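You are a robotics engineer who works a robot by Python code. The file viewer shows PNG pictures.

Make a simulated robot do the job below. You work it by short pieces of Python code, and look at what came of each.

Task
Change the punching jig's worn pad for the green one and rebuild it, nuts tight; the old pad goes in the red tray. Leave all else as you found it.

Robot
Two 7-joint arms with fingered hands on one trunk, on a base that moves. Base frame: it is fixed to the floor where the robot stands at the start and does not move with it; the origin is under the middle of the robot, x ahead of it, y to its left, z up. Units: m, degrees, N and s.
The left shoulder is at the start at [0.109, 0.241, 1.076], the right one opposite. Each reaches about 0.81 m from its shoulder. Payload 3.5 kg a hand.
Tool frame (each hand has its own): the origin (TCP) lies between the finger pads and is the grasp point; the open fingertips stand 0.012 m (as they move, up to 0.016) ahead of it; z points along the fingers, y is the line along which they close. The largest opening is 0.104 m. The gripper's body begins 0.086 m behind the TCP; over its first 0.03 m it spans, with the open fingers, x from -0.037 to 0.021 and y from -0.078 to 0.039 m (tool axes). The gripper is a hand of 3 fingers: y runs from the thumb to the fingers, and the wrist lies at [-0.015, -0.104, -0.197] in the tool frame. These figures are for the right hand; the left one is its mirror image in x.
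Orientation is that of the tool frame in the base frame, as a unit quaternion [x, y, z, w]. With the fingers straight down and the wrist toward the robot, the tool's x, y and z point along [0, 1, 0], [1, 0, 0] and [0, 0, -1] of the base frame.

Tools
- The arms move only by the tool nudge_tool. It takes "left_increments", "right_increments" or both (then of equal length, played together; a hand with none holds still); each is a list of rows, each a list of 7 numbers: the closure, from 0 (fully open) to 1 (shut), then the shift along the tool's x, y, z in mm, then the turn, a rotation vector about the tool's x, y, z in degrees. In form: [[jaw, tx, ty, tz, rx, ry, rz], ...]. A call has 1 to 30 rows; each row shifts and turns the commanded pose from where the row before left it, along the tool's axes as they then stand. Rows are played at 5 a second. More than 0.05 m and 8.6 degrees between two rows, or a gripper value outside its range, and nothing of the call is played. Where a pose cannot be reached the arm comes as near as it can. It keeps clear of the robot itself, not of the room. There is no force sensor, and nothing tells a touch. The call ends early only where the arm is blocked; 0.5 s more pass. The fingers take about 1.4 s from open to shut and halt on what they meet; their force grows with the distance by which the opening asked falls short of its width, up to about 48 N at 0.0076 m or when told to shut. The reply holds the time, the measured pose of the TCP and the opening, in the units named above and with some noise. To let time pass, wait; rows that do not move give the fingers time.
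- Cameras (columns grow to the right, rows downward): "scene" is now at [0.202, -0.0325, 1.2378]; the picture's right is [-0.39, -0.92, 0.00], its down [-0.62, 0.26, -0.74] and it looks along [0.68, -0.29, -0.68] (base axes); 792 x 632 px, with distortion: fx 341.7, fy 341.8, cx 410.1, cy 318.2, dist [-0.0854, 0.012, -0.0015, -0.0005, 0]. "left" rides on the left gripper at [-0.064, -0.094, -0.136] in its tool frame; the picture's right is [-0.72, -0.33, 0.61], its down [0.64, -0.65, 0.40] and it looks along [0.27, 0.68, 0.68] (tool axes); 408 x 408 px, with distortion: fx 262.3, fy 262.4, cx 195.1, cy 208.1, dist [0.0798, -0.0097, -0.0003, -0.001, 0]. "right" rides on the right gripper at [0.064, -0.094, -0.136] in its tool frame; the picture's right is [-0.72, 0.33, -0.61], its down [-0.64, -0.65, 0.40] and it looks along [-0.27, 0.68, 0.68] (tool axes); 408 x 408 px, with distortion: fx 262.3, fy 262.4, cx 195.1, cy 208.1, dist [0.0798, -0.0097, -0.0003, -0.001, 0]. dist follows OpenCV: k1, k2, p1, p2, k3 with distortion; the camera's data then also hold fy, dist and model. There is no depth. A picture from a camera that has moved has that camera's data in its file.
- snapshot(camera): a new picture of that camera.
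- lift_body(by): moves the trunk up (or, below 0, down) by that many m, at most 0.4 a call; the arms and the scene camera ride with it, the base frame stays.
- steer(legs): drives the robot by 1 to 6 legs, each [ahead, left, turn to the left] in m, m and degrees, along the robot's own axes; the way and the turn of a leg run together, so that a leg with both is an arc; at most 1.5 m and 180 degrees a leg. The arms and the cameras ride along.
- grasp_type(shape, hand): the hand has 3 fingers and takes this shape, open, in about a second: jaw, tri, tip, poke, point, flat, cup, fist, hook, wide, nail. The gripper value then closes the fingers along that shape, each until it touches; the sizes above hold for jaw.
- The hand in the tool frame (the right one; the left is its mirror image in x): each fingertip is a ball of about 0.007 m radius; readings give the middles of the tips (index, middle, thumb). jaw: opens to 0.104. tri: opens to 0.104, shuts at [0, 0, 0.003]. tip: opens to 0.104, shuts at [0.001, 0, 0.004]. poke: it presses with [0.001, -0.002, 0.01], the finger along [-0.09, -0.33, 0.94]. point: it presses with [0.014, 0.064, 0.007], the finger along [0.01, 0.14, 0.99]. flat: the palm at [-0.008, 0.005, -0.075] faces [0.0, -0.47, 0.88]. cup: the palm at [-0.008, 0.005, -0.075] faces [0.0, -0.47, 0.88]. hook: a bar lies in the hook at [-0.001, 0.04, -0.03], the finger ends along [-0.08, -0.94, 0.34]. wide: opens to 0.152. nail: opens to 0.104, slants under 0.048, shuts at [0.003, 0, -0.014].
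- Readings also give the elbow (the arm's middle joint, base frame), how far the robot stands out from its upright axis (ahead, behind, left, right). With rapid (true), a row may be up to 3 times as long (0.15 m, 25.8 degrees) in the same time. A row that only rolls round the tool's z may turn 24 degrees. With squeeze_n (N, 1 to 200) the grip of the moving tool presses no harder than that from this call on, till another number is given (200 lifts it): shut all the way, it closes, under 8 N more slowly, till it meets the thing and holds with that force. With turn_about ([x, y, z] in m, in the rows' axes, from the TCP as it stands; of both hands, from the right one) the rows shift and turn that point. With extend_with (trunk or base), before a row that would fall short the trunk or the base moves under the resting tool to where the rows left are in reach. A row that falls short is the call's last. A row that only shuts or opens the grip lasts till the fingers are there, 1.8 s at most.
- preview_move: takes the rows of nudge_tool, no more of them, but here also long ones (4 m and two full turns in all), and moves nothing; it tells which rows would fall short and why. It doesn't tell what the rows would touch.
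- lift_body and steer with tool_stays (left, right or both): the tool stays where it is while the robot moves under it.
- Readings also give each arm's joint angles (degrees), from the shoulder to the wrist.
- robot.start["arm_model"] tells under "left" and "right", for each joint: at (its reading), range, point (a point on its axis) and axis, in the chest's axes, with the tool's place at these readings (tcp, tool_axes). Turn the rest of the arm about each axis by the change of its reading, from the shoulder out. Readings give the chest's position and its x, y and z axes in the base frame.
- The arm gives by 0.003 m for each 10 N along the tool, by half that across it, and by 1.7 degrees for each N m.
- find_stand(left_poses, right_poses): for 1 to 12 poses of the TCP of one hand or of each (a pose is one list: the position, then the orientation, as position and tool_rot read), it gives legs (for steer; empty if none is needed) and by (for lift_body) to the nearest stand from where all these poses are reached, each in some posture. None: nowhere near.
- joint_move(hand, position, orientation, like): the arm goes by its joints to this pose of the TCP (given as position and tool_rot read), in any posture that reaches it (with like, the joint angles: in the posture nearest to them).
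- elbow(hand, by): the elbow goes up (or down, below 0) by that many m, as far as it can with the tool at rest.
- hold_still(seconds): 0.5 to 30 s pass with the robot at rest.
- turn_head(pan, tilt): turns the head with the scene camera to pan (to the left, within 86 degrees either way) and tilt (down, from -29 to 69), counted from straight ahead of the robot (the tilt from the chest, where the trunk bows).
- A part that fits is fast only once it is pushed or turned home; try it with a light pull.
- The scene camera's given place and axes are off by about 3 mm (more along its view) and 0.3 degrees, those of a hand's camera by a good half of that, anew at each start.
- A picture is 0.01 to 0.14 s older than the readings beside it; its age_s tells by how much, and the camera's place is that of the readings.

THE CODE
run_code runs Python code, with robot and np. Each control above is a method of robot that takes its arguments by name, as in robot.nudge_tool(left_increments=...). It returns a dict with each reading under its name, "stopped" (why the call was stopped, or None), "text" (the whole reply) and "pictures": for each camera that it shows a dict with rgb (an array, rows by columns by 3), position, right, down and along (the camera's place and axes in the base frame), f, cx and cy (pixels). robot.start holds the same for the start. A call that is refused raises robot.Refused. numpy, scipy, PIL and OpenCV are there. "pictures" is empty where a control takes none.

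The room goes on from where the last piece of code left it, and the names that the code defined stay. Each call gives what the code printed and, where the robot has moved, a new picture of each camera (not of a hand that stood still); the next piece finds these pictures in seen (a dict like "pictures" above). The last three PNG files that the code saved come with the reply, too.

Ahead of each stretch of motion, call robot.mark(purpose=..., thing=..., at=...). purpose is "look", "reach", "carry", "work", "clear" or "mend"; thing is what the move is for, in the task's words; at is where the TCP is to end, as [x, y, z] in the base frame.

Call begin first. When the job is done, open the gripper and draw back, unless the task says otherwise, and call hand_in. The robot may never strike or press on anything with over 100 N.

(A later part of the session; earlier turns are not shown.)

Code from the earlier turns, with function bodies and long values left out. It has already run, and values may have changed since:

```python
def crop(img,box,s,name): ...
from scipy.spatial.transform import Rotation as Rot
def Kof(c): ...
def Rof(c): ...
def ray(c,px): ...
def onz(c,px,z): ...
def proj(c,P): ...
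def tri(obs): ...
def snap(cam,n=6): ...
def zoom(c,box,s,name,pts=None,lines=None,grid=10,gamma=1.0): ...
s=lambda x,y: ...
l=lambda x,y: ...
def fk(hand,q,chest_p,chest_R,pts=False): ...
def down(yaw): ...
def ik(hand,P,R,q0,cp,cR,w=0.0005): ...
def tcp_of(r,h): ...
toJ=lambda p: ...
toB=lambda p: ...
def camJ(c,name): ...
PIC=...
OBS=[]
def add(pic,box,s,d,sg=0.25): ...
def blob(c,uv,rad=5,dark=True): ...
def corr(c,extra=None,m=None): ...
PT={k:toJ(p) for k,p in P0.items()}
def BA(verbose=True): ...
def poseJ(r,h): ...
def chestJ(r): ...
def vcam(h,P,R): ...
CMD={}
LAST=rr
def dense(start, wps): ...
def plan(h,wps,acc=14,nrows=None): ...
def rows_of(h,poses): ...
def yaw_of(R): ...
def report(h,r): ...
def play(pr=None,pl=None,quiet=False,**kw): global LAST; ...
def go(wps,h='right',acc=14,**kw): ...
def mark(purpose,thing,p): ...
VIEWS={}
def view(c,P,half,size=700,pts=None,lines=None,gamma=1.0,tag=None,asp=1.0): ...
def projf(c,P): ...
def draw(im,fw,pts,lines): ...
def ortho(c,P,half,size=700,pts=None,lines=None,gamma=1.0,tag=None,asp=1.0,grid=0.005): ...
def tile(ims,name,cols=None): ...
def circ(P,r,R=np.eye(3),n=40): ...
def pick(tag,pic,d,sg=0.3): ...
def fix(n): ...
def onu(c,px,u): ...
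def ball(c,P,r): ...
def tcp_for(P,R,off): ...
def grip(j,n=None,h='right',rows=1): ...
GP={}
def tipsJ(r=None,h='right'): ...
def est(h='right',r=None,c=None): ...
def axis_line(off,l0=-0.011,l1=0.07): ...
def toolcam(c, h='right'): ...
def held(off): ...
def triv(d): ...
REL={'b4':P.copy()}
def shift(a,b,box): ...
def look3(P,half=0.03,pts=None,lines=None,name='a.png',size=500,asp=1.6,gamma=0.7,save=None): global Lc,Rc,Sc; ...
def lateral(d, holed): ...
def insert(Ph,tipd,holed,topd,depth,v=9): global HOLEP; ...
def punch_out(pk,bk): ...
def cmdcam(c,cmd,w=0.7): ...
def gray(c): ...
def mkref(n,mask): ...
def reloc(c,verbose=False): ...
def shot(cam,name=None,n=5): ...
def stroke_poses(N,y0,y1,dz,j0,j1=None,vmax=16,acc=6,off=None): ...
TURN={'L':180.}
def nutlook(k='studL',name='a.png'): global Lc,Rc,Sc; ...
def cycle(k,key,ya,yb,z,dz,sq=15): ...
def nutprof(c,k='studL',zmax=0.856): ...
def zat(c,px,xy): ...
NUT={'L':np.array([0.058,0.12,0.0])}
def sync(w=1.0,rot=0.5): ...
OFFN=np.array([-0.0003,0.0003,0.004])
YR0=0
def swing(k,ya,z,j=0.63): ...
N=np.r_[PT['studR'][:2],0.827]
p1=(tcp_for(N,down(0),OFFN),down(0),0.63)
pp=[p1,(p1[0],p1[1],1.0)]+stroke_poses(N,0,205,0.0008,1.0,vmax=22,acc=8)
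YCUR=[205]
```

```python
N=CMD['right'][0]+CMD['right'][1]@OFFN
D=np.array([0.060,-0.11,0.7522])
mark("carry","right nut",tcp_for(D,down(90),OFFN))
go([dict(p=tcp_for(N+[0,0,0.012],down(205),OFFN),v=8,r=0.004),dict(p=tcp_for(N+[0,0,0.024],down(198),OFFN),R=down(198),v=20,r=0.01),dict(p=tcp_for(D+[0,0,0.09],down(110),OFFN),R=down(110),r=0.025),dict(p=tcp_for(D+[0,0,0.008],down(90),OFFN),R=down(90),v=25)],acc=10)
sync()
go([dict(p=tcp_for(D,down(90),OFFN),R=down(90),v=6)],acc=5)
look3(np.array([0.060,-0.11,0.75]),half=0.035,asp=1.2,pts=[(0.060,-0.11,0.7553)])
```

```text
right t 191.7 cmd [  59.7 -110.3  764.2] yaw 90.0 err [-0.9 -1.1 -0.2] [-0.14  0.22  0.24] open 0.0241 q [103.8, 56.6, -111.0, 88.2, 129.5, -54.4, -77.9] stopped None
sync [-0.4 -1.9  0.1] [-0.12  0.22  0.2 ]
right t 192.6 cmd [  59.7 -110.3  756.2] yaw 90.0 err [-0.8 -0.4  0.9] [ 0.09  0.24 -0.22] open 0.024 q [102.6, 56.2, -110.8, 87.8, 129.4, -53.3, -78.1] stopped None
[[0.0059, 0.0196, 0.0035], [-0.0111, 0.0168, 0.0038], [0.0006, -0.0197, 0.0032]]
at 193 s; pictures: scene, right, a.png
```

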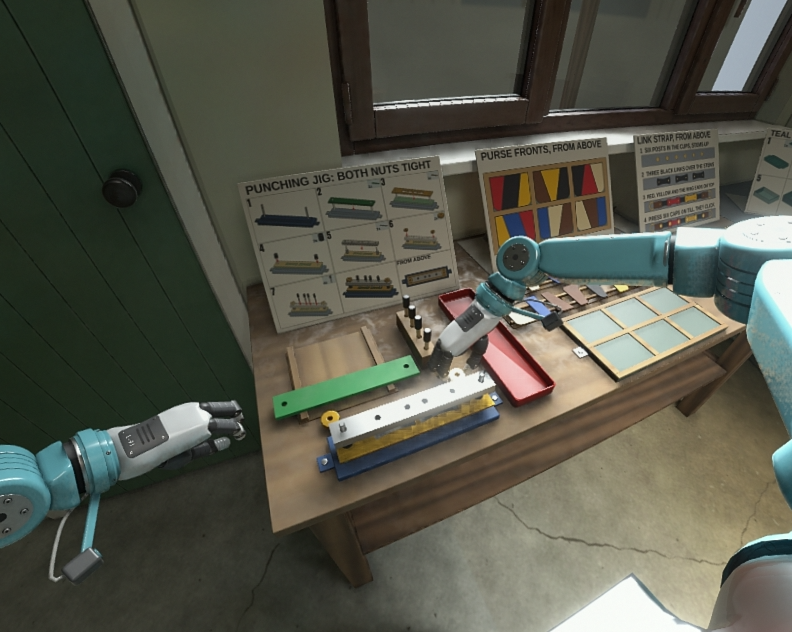

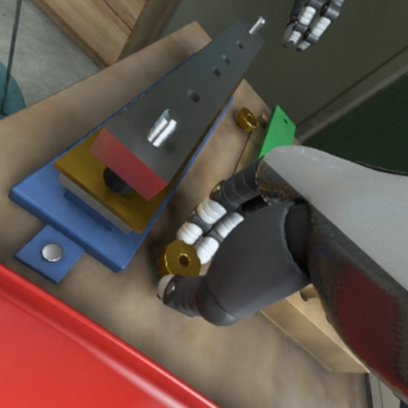

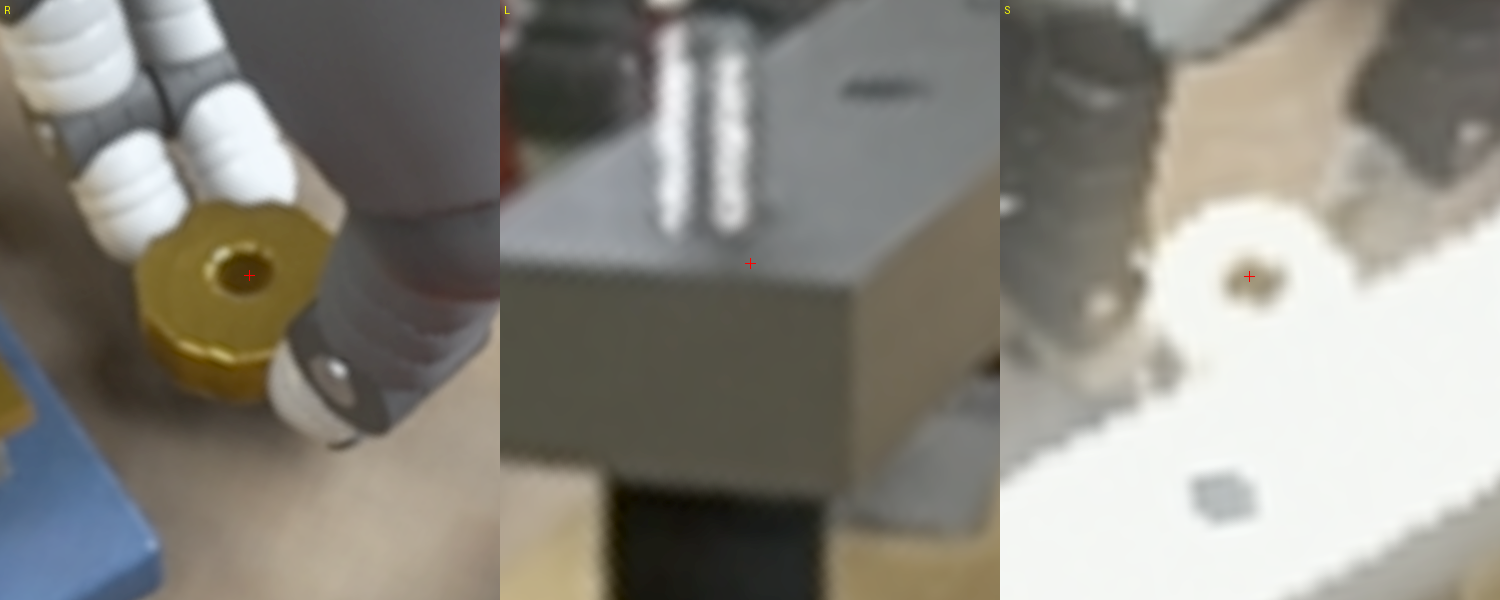

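```python
PIC['R13']=cmdcam(Rc['raw'],Rc['cmd']); Rstud=Rc
NUT['R'],e=triv(dict(R=(243,271),S=(255,281)));print(NUT['R']*1e3,e)
print('sheet foot',onz(fix('S1'),(277,333),0.7415),onz(fix('S1'),(458,288),0.7415))
P=CMD['right'][0].copy(); REL['nutR']=P.copy()
mark("clear","right nut",P+[0,0,0.08]); play([(P,CMD['right'][1],0.64)],quiet=True)
YJ=-np.degrees(np.arctan2(*(PT['studL']-PT['studR'])[:2]));CJ=(PT['studL']+PT['studR'])/2;print(YJ,CJ)
OFFB=np.array([-0.0013,0.0,0.0037])
G=tcp_for([CJ[0],CJ[1],0.810],down(YJ),OFFB)
mark("reach","guide bar",G)
go([dict(p=P+[0,0,0.105],v=30,r=0.03),dict(p=G+[0,0,0.06],R=down(YJ),jaw=0.58,r=0.025),dict(p=G+[0,0,0.022],v=20)])
sync()
Rc=shot('right','R14');Lc=shot('left','L14');Sc=shot('scene','S14')
RJG=down(YJ)@np.diag([1,1,-1.]);EX=RJG[:,0];EY=RJG[:,1]   # along and across the jig
def rect(C,L,W,ex=None,ey=None):
    ex=EX if ex is None else ex;ey=EY if ey is None else ey;C=np.array(C)
    cs=[C+sx*L/2*ex+sy*W/2*ey for sx,sy in((1,1),(1,-1),(-1,-1),(-1,1),(1,1))]
    return np.concatenate([np.linspace(cs[i],cs[i+1],12) for i in range(4)])
ln=[rect([CJ[0],CJ[1],0.8165],0.25,0.031),circ(PT['studL'],0.004),circ(PT['studR'],0.004)]+[circ(np.r_[PT[k][:2],0.8165],0.004) for k in('p1','p2','p3','p4')]
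tile([ortho(c,(CJ[0],0,0.8165),0.14,1500,lines=ln,asp=0.25,gamma=0.8,grid=0.01,tag=t) for c,t in((Rc,'R'),(Sc,'S'))],'a.png',1)
tile([view(Rstud,PT['studR']-[0,0,.008],0.02,600,lines=[circ(PT['studR'],0.004),circ(np.r_[PT['studR'][:2],0.8165],0.004)],tag='Rs'),view(Lc,PT['studL']-[0,0,.008],0.02,600,lines=[circ(PT['studL'],0.004)],tag='Ls')],'b.png')
```

```text
[  58.7587 -109.635   756.3002] [[-0.66, -0.17], [-0.13, -0.22]]
sheet foot [0.3086 0.174  0.7415] [ 0.293  -0.2449  0.7415]
-0.7335243614980711 [-0.0045 -0.0013  0.8314]
right t 198.1 cmd [ -4.5  -0.  835.7] yaw -0.7 err [-1.5 -0.  -0.1] [ 0.12 -0.4  -0.26] open 0.0432 q [119.3, 43.2, -116.2, 139.9, 46.8, -78.9, 106.2] stopped None
sync [-1.1  0.4  0.2] [ 0.2  -0.36 -0.3 ]
at 198 s; pictures: scene, right, a.png, b.png
```

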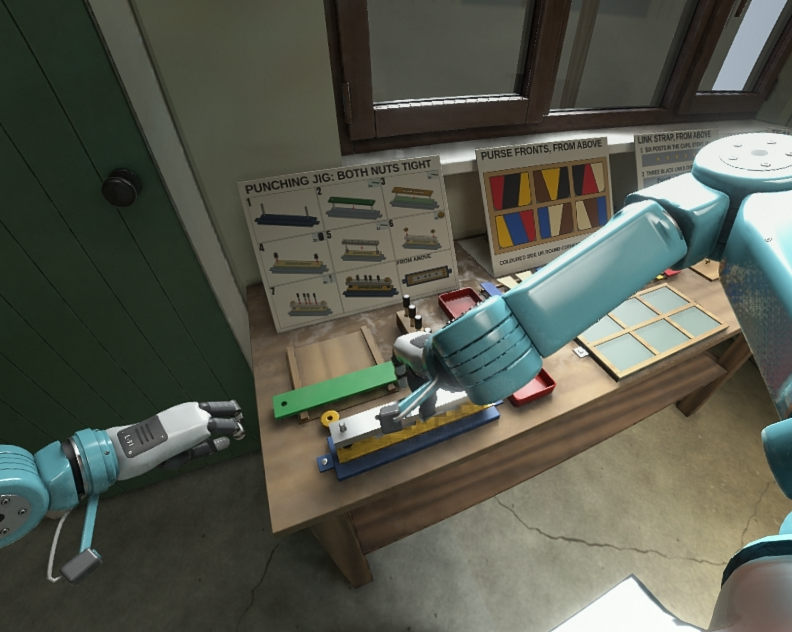

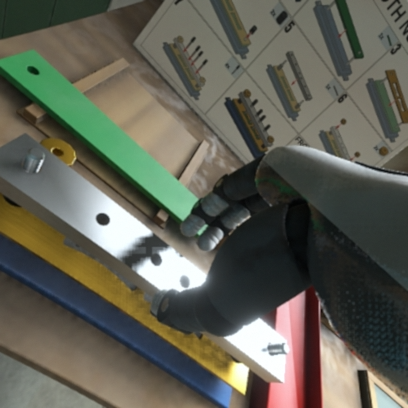

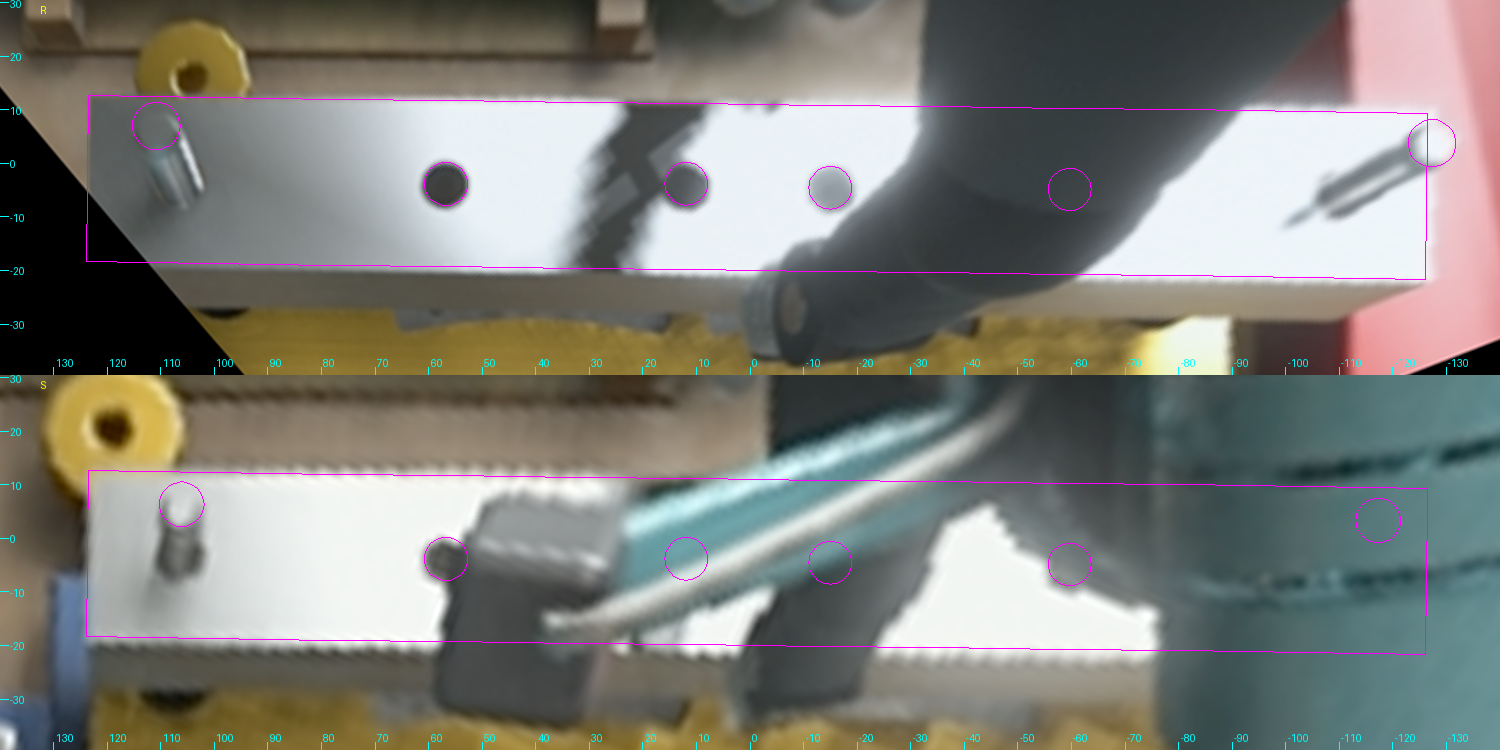

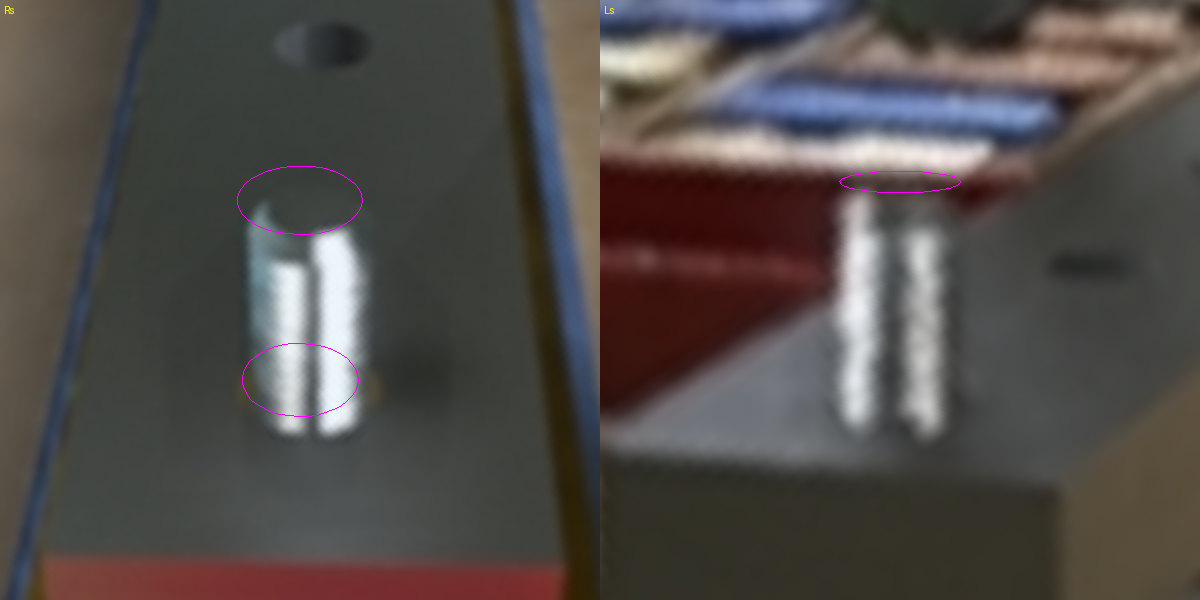

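```python
G=tcp_for([CJ[0]-0.0002,CJ[1],0.810],down(YJ),OFFB);GP['bar']=G
go([dict(p=G+[0,0,0.012],R=down(YJ),jaw=0.6,v=12,r=0.005),dict(p=G,jaw=0.6,v=12)])
grip(1.0,35)
Rb0=shot('right','Rbar0');Lb0=shot('left');Sb0=shot('scene')
mark("carry","guide bar",G+[0,0,0.04])
go([dict(p=G+[0,0,0.04],v=7)],acc=4)
Rc=shot('right','Rbar1');Lc=shot('left');Sc=shot('scene');print(LAST['right_fingertips']);est(c=Rc['raw'])
C=np.array([CJ[0],CJ[1],0.8565])
ln=[rect(C,0.25,0.031),circ(C+0.1078*EX,0.0045),circ(C-0.1078*EX,0.0045)]
tile([ortho(c,(CJ[0],0,0.8565),0.14,1500,lines=ln,asp=0.25,gamma=0.8,grid=0.01,tag=t) for c,t in((Rc,'R'),(Sc,'S'))],'a.png',1)
view(Lc,(0,0.05,0.835),0.06,1000,lines=ln+[rect(C-[0,0,.0155],0.25,0.031)],asp=0.9,gamma=0.7,tag='L').save('b.png')
```

```text
right t 199.0 cmd [ -4.7  -0.  813.7] yaw -0.7 err [ 2.3  1.  -0.3] [ 0.1  -0.23 -0.26] open 0.0423 q [116.6, 42.4, -118.7, 138.7, 42.4, -77.9, 107.8] stopped None
right t 200.1 cmd [ -4.7  -0.  813.7] yaw -0.7 err [2.3 0.9 0.1] [-0.09  0.07 -0.17] open 0.0274 q [116.8, 42.3, -118.6, 138.5, 43.0, -77.8, 107.4] stopped None
tips [[0.0063, 0.0202, 0.0043], [-0.0111, 0.0194, 0.0039], [0.0003, -0.0212, 0.0028]]
right t 202.1 cmd [ -4.7  -0.  853.7] yaw -0.7 err [ 0.8 -1.  -0.2] [-0.09  0.07 -0.33] open 0.0229 q [122.2, 43.6, -115.0, 139.8, 51.2, -78.5, 104.4] stopped None
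[[0.0076, 0.019, 0.0034], [-0.0111, 0.0194, 0.0039], [0.0003, -0.0212, 0.0028]]
read [ 0.8 -1.  -0.2] fk [0.6 0.1 0. ] cam [1.8 0.3 0.3] [ 0.03  0.09 -0.24]
at 202 s; pictures: scene, right, a.png, b.png
```

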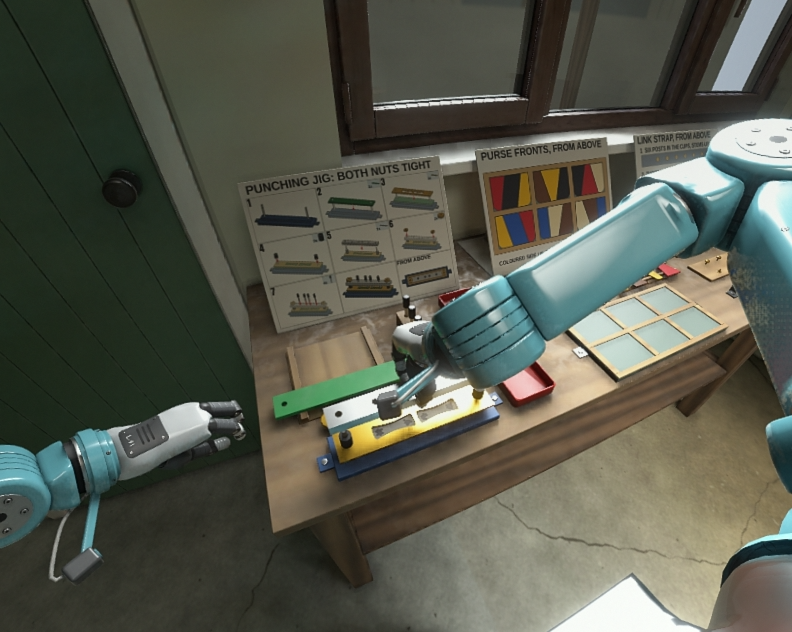

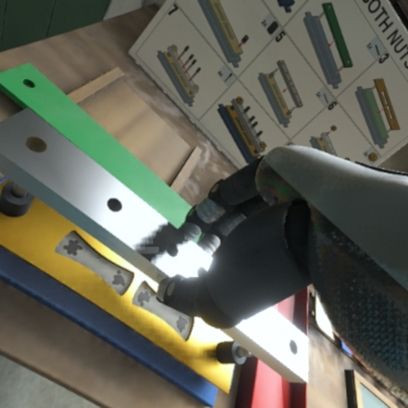

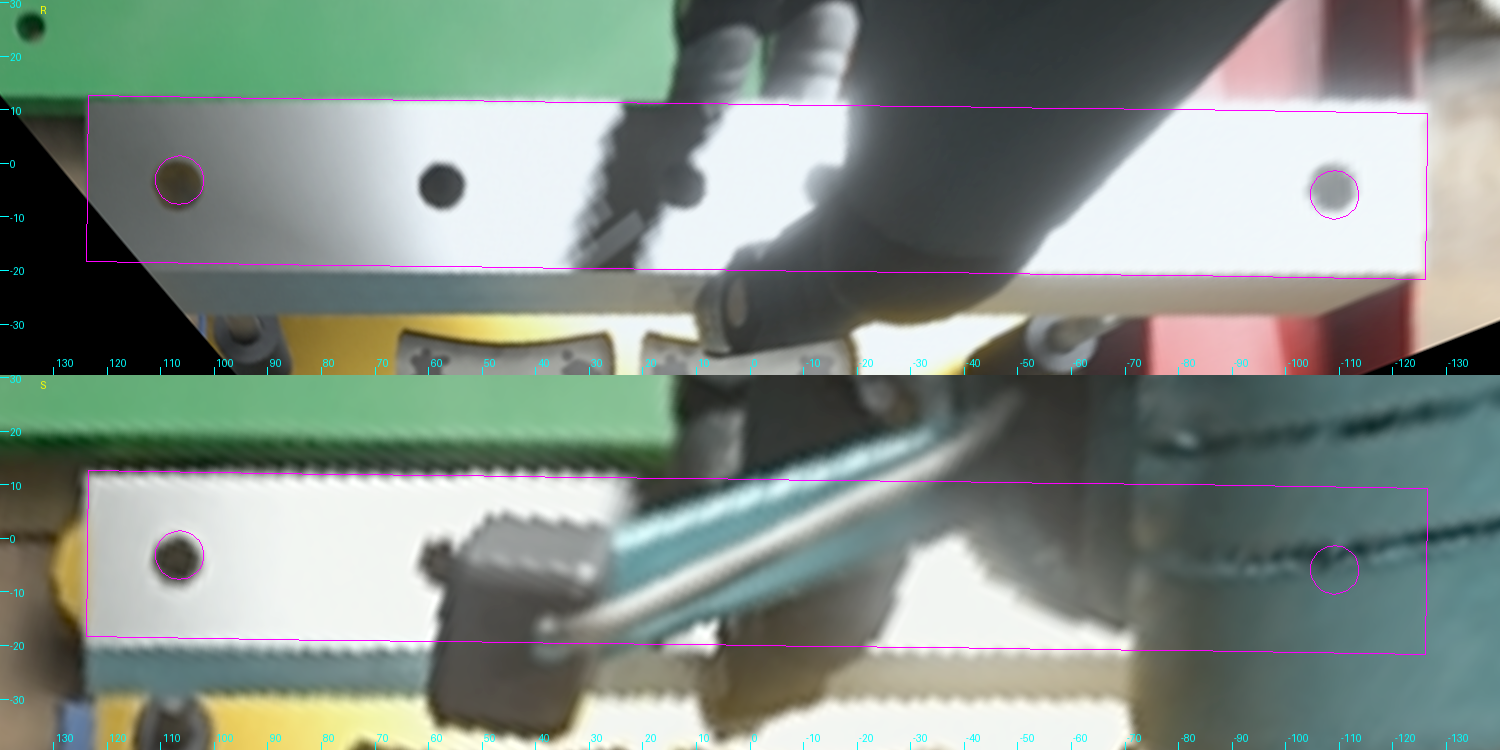

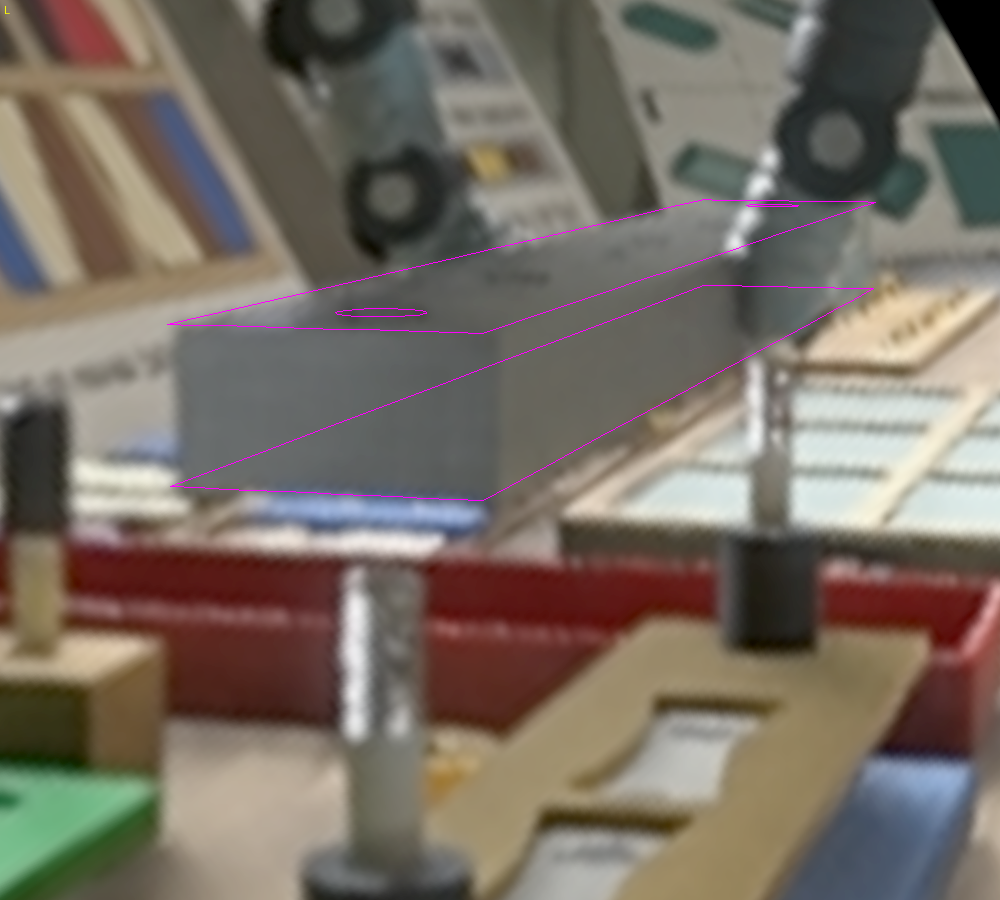

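```python
BARP=np.array([0.21,0.081,0.7555])
T=tcp_for(BARP+[0,0,0.009],down(YJ),OFFB)
mark("carry","guide bar",T)
P=CMD['right'][0]
go([dict(p=P+[0.035,0.008,0.012],v=25,r=0.03),dict(p=T+[-0.005,0,0.085],v=30,r=0.04),dict(p=T+[0,0,0.012],v=22,r=0.005),dict(p=T-[0,0,0.0005],v=6)],acc=8)
Rc=shot('right','Rbar2');Lc=shot('left');Sc=shot('scene');print(LAST['right_fingertips']);est(c=Rc['raw'])
C=BARP+[0,0,0.0155]
ln=[rect(C,0.25,0.031),circ(C+0.1078*EX,0.0045),circ(C-0.1078*EX,0.0045)]
tile([ortho(c,C,0.14,1500,lines=ln,asp=0.3,gamma=0.8,grid=0.01,tag=t) for c,t in((Rc,'R'),(Sc,'S'))],'a.png',1)
view(Lc,C,0.09,1000,lines=ln+[rect(C-[0,0,.0155],0.25,0.031)],asp=0.7,gamma=0.7,tag='L').save('b.png')
```

```text
right t 205.8 cmd [210.   82.3 767.7] yaw -0.7 err [-0.6 -0.6 -0.3] [-0.07 -0.09 -0.33] open 0.0228 q [105.2, 14.3, -113.8, 75.3, 57.1, -54.4, 80.6] stopped None
[[0.0068, 0.0186, 0.003], [-0.0111, 0.0194, 0.0039], [0.0003, -0.0212, 0.0028]]
read [-0.6 -0.6 -0.3] fk [0.  0.1 0.2] cam [-0.7 -0.8  0.8] [ 0.11 -0.01 -0.25]
at 206 s; pictures: scene, right, a.png, b.png
```

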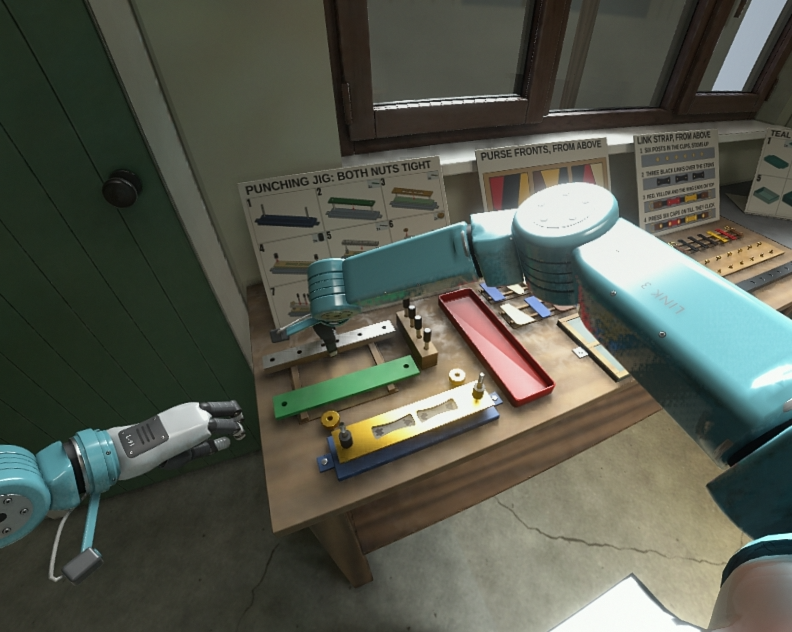

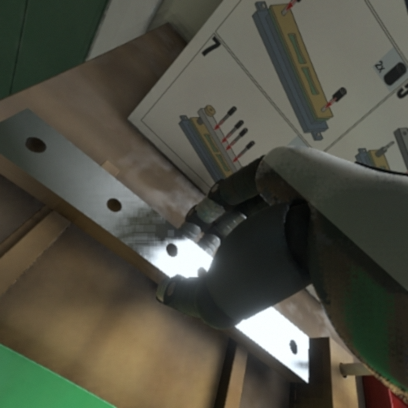

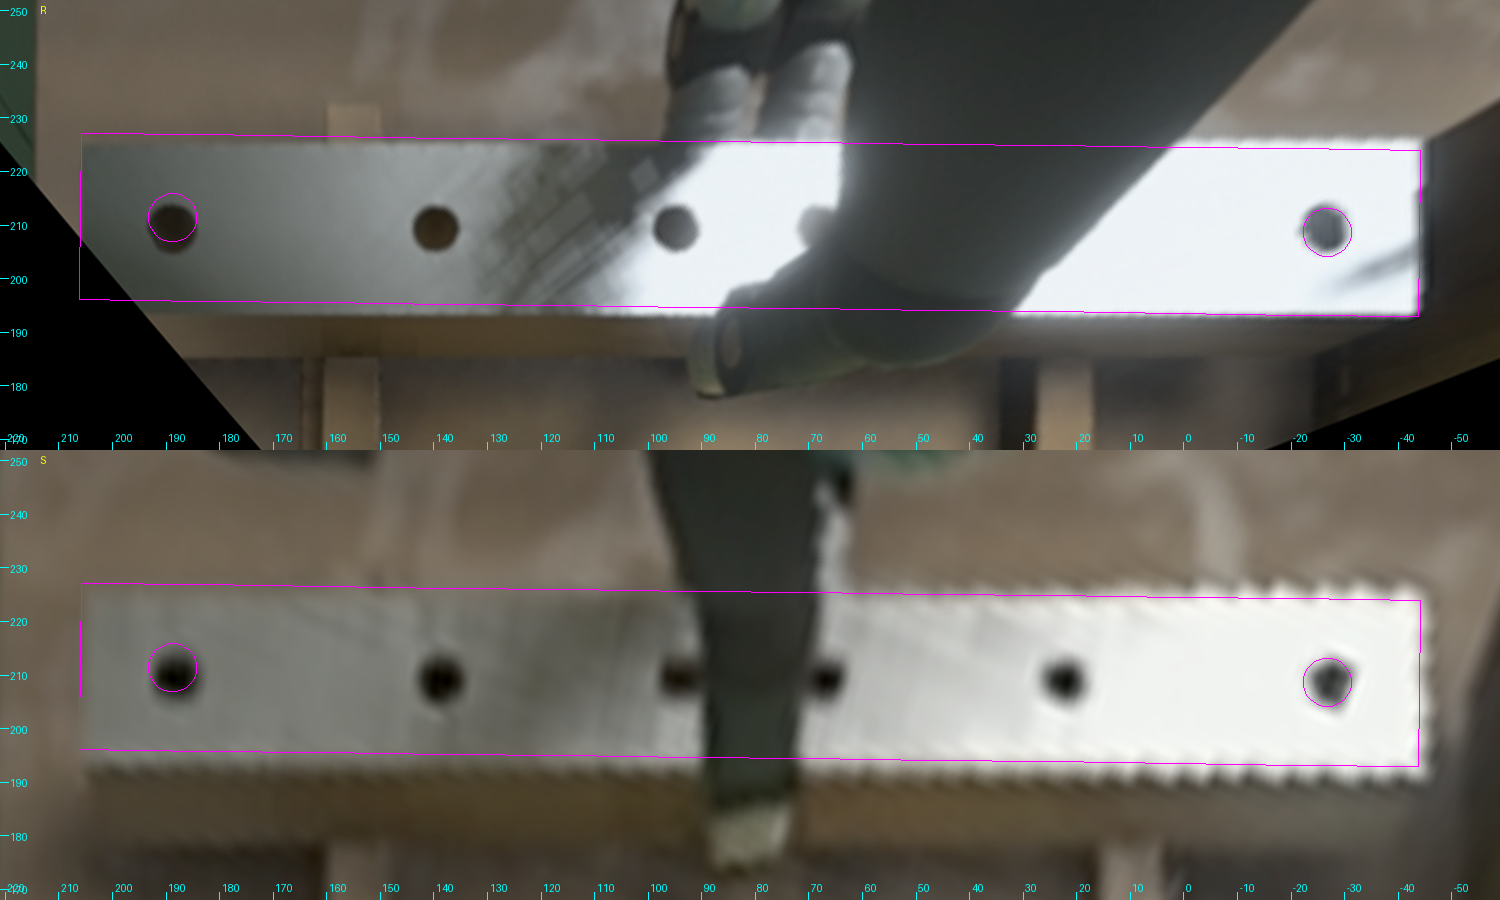

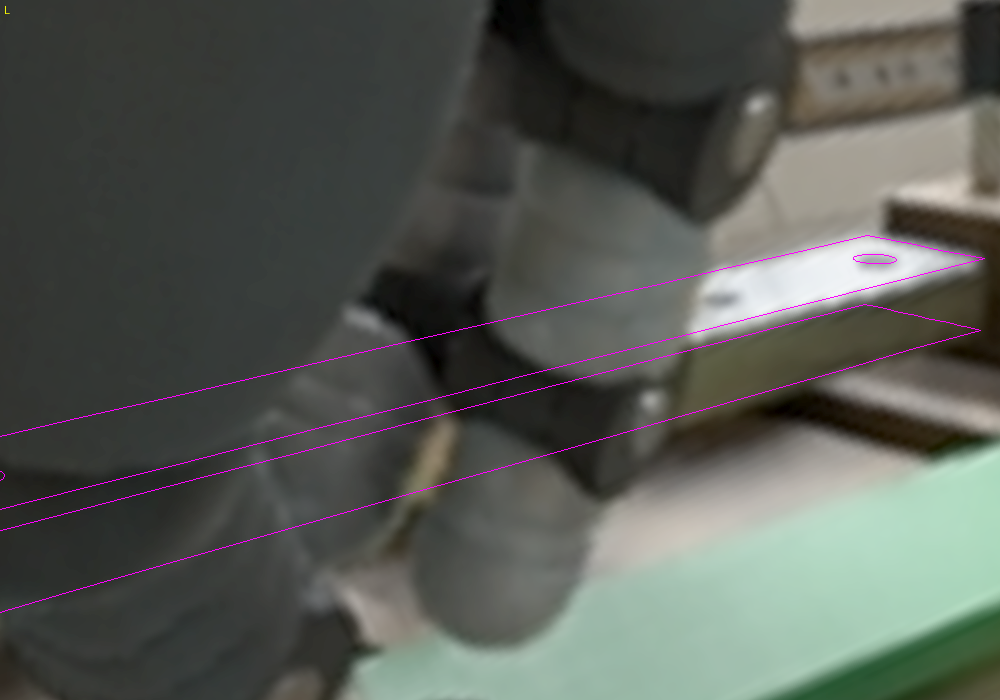

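```python
P=CMD['right'][0].copy(); REL['bar']=P.copy()
mark("clear","guide bar",P+[0,0,0.05]); play([(P,CMD['right'][1],0.6)],quiet=True)
Rbar3=shot('right','Rbar3')
OFFS=np.array([-0.0018,0.0005,0.004])
G=tcp_for(np.r_[PT['studL'][:2],0.792],down(0),OFFS)
mark("reach","left spacer",G)
go([dict(p=P+[-0.005,0,0.10],v=30,r=0.05),dict(p=G+[0,0,0.085],R=down(0),jaw=0.7,r=0.025),dict(p=G+[0,0,0.022],jaw=0.72,v=16)])
def splook(k,ztop=0.801,P=None,save=None,half=0.03):
    P=np.r_[PT[k][:2],ztop] if P is None else P
    look3(P,half=half,lines=[circ(P,0.009),circ(PT[k],0.004)],asp=1.4,save=save);est(c=Rc['raw'])
splook('studL',save='R15')
```

```text
right t 210.3 cmd [ -3.6 108.2 818. ] yaw -0.0 err [-1.1 -0.5  1. ] [ 0.14  0.18 -0.01] open 0.0298 q [116.6, 18.5, -113.8, 127.7, 51.7, -81.7, 117.3] stopped None
[[0.0056, 0.0211, 0.0036], [-0.0108, 0.0216, 0.0038], [-0.0002, -0.0228, 0.0026]]
read [-1.1 -0.5  1. ] fk [-0.4 -1.1 -0.5] cam [-0.2 -0.4  1. ] [ 0.18  0.19 -0.05]
at 210 s; pictures: scene, right, a.png
```

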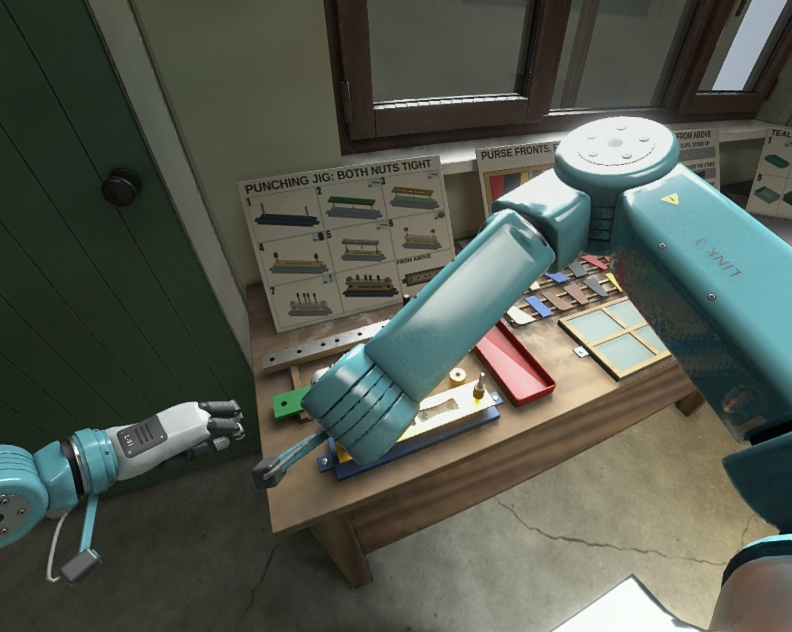

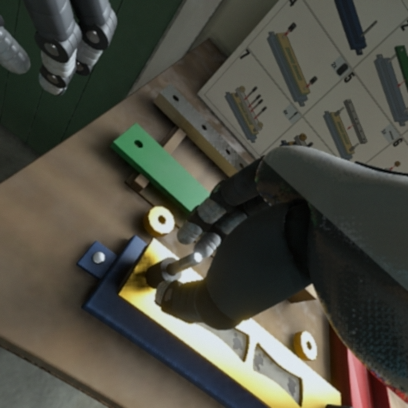

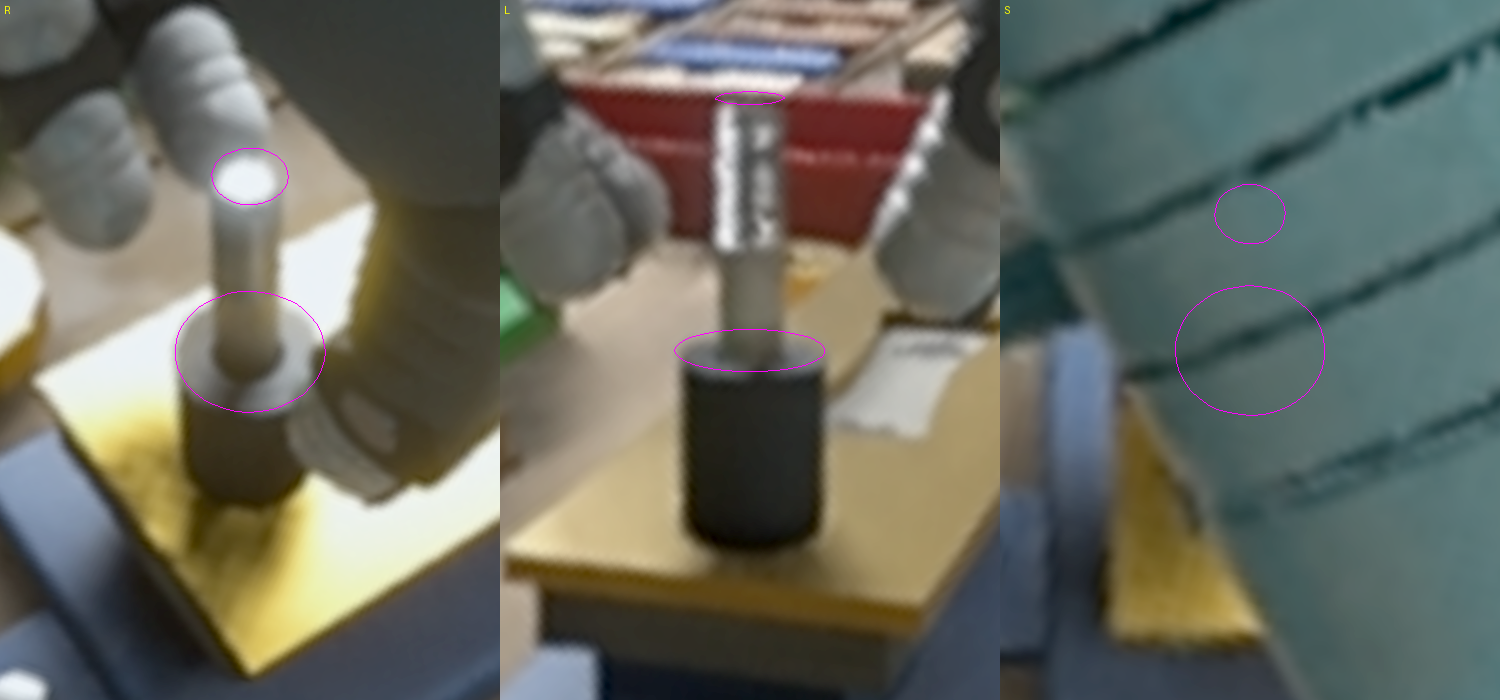

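```python
OBS.append(('studL','R15',VIEWS['R'][1](246,180),0.3))
G=G+[0.0003,0.0004,-0.0005];GP['spL']=G
go([dict(p=G,jaw=0.74,v=12)])
grip(1.0,10)
Rs0=shot('right','RspL0')
SP={'L':np.array([-0.02,0.183,0.741])}
T=tcp_for(SP['L']+[0,0,0.0138],down(0),OFFS)
mark("carry","left spacer",T)
go([dict(p=G+[0,0,0.060],v=10)],acc=6)
splook('studL',P=np.r_[PT['studL'][:2],0.860],save='RspL1',half=0.035)
```

```text
right t 211.3 cmd [ -3.3 108.6 795.5] yaw -0.0 err [-0.5 -0.8  0.6] [ 0.14  0.18 -0.01] open 0.0275 q [113.5, 17.7, -115.7, 126.3, 47.9, -81.4, 118.4] stopped None
right t 212.7 cmd [ -3.3 108.6 795.5] yaw -0.0 err [-0.9 -0.8  0.6] [ 0.14  0.18 -0.01] open 0.0118 q [113.5, 17.7, -115.7, 126.4, 47.9, -81.4, 118.4] stopped None
tips [[0.0079, 0.0108, 0.0029], [-0.0117, 0.0117, 0.0036], [-0.0003, -0.0136, 0.0021]]
right t 214.6 cmd [ -3.3 108.6 855.5] yaw -0.0 err [ 0.9 -0.5 -0.5] [ 0.14  0.18 -0.01] open 0.0106 q [119.8, 20.0, -109.5, 128.2, 57.4, -82.7, 114.0] stopped None
[[0.0055, 0.0107, 0.0039], [-0.0117, 0.0117, 0.0036], [0.0014, -0.0124, 0.0028]]
read [ 0.9 -0.5 -0.5] fk [ 0.3 -0.3  0.4] cam [ 0.6 -1.2  0.1] [ 0.22  0.18 -0.07]
at 215 s; pictures: scene, right, a.png
```

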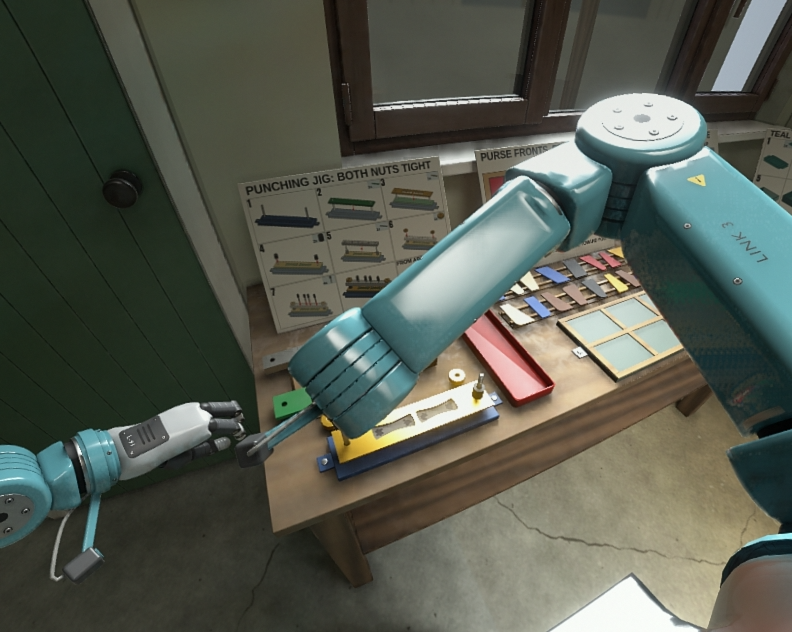

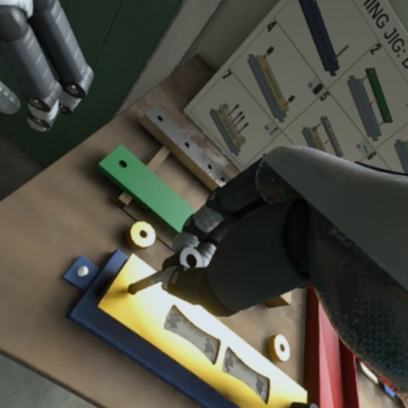

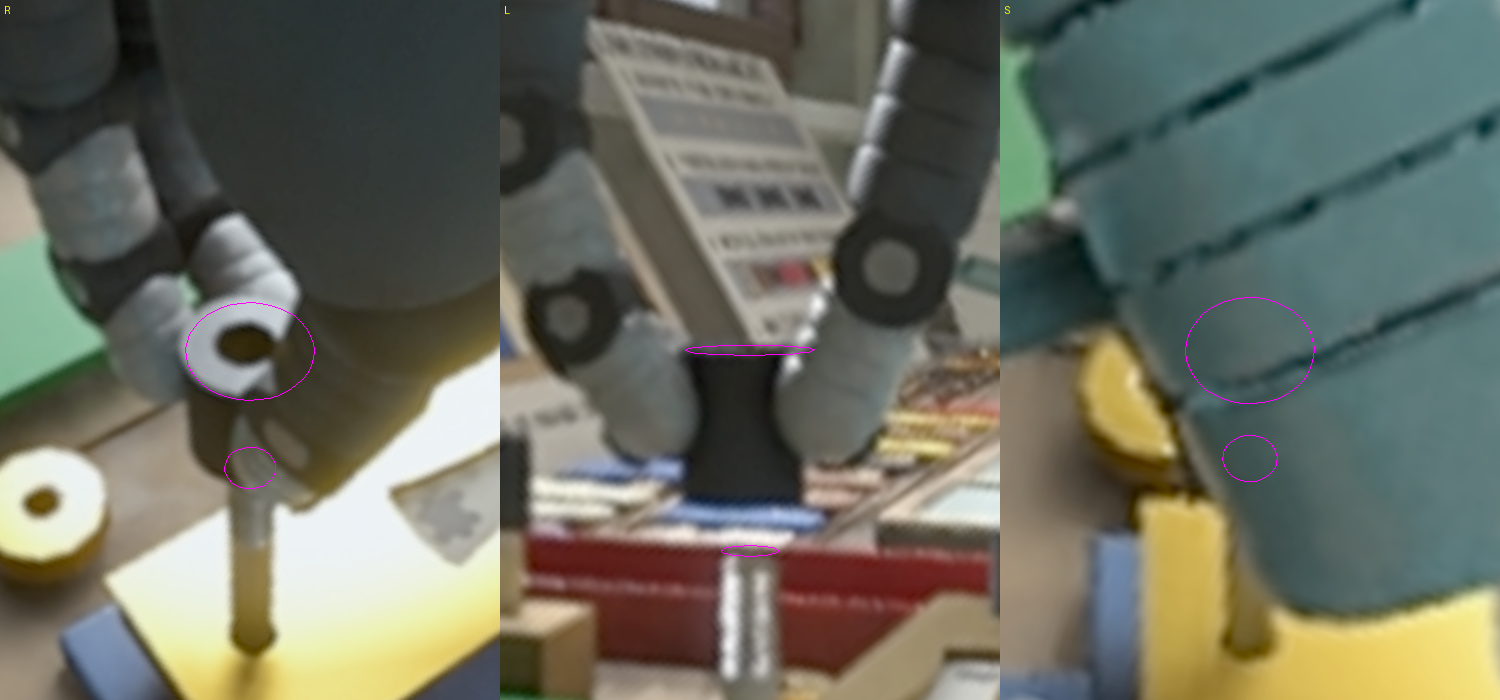

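```python
P=CMD['right'][0].copy();T=tcp_for(SP['L']+[0,0,0.0130],down(0),OFFS)
go([dict(p=[T[0],T[1],P[2]+0.002],v=25,r=0.04),dict(p=T+[0,0,0.008],v=25,r=0.004),dict(p=T,v=5)],acc=10)
look3(SP['L']+[0,0,.012],half=0.03,lines=[circ(SP['L'],0.0085),circ(SP['L']+[0,0,.022],0.0085)],asp=1.2);est(c=Rc['raw'])
```

```text
right t 217.1 cmd [-20.5 184.8 758. ] yaw -0.0 err [ 0.2 -0.2 -0.2] [ 0.14  0.18 -0.01] open 0.0106 q [107.8, 0.7, -117.2, 113.8, 48.2, -82.2, 124.5] stopped None
[[0.0055, 0.0107, 0.0039], [-0.0117, 0.0117, 0.0036], [0.0014, -0.0124, 0.0028]]
read [ 0.2 -0.2 -0.2] fk [0.1 0.5 1.5] cam [0.7 0.4 1.2] [0.2  0.14 0.07]
at 217 s; pictures: scene, right, a.png
```

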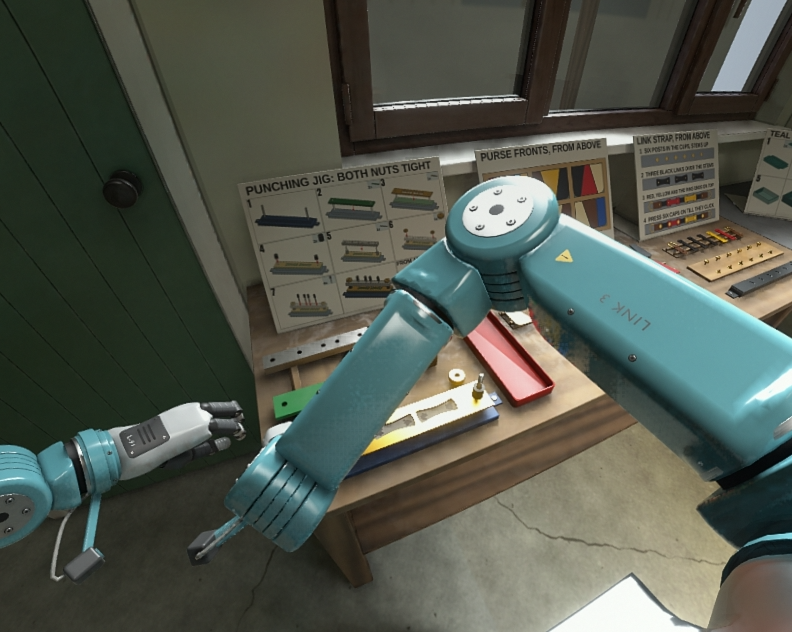

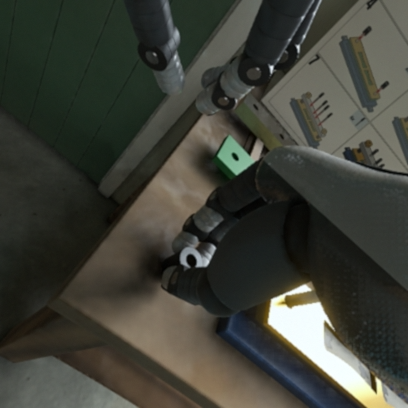

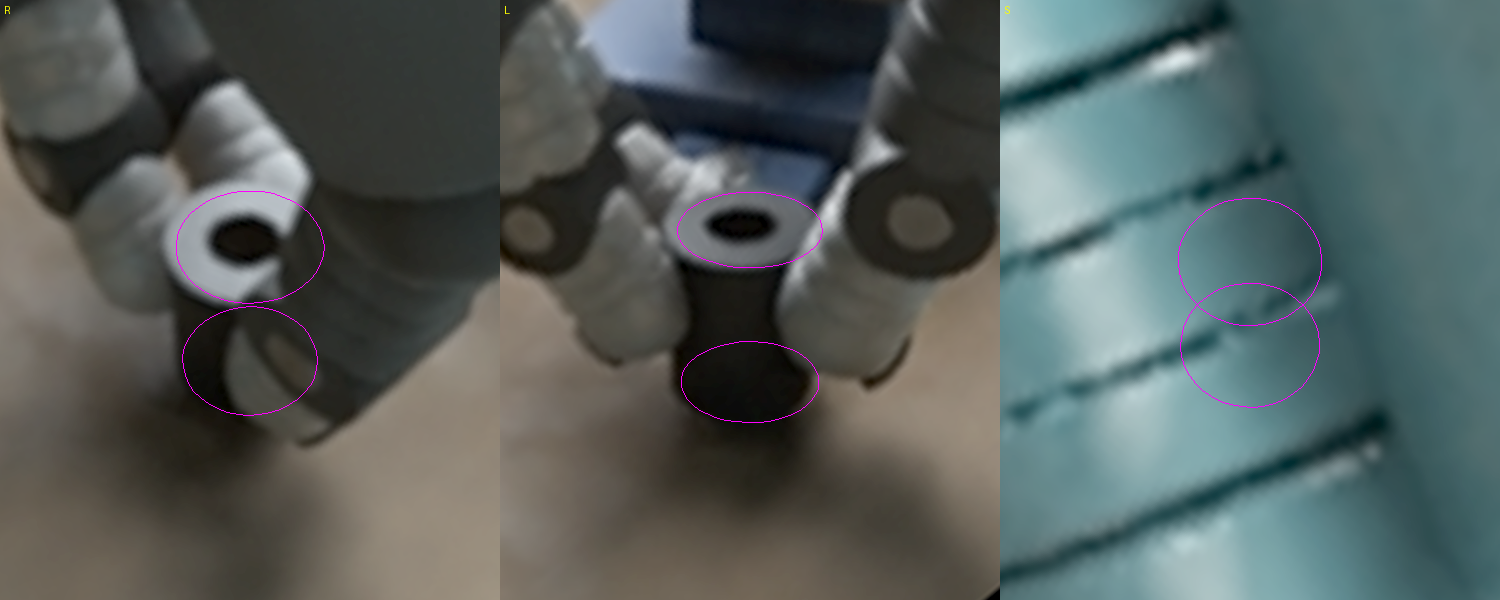

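```python
P=CMD['right'][0].copy(); REL['spL']=P.copy()
mark("clear","left spacer",P+[0,0,0.08]); play([(P,CMD['right'][1],0.74)],quiet=True)
G=tcp_for(np.r_[PT['studR'][:2],0.7915],down(0),OFFS)
mark("reach","right spacer",G)
go([dict(p=P+[0,0,0.125],v=30,r=0.035),dict(p=G+[0,0,0.085],R=down(0),jaw=0.7,r=0.025),dict(p=G+[0,0,0.022],jaw=0.72,v=16)])
splook('studR',ztop=0.8,save='R16')
tile([view(c,SP['L']+[0,0,.012],0.025,500,lines=[circ(SP['L']+[0,0,.022],0.0085)],tag=t+'n') for c,t in((Lc,'L'),(Sc,'S'))],'b.png')
```

```text
right t 222.5 cmd [  -6.4 -107.2  817.5] yaw -0.0 err [ 0.5  1.8 -0.2] [ 0.14  0.18 -0.01] open 0.0295 q [121.1, 69.9, -123.8, 141.1, 40.9, -66.0, 84.7] stopped None
[[0.0067, 0.0219, 0.0045], [-0.0108, 0.0226, 0.0043], [0.0005, -0.0231, 0.0035]]
read [ 0.5  1.8 -0.2] fk [-0.  -0.2 -1. ] cam [ 0.4 -0.1  0.2] [ 0.31  0.19 -0.07]
at 223 s; pictures: scene, right, a.png, b.png
```

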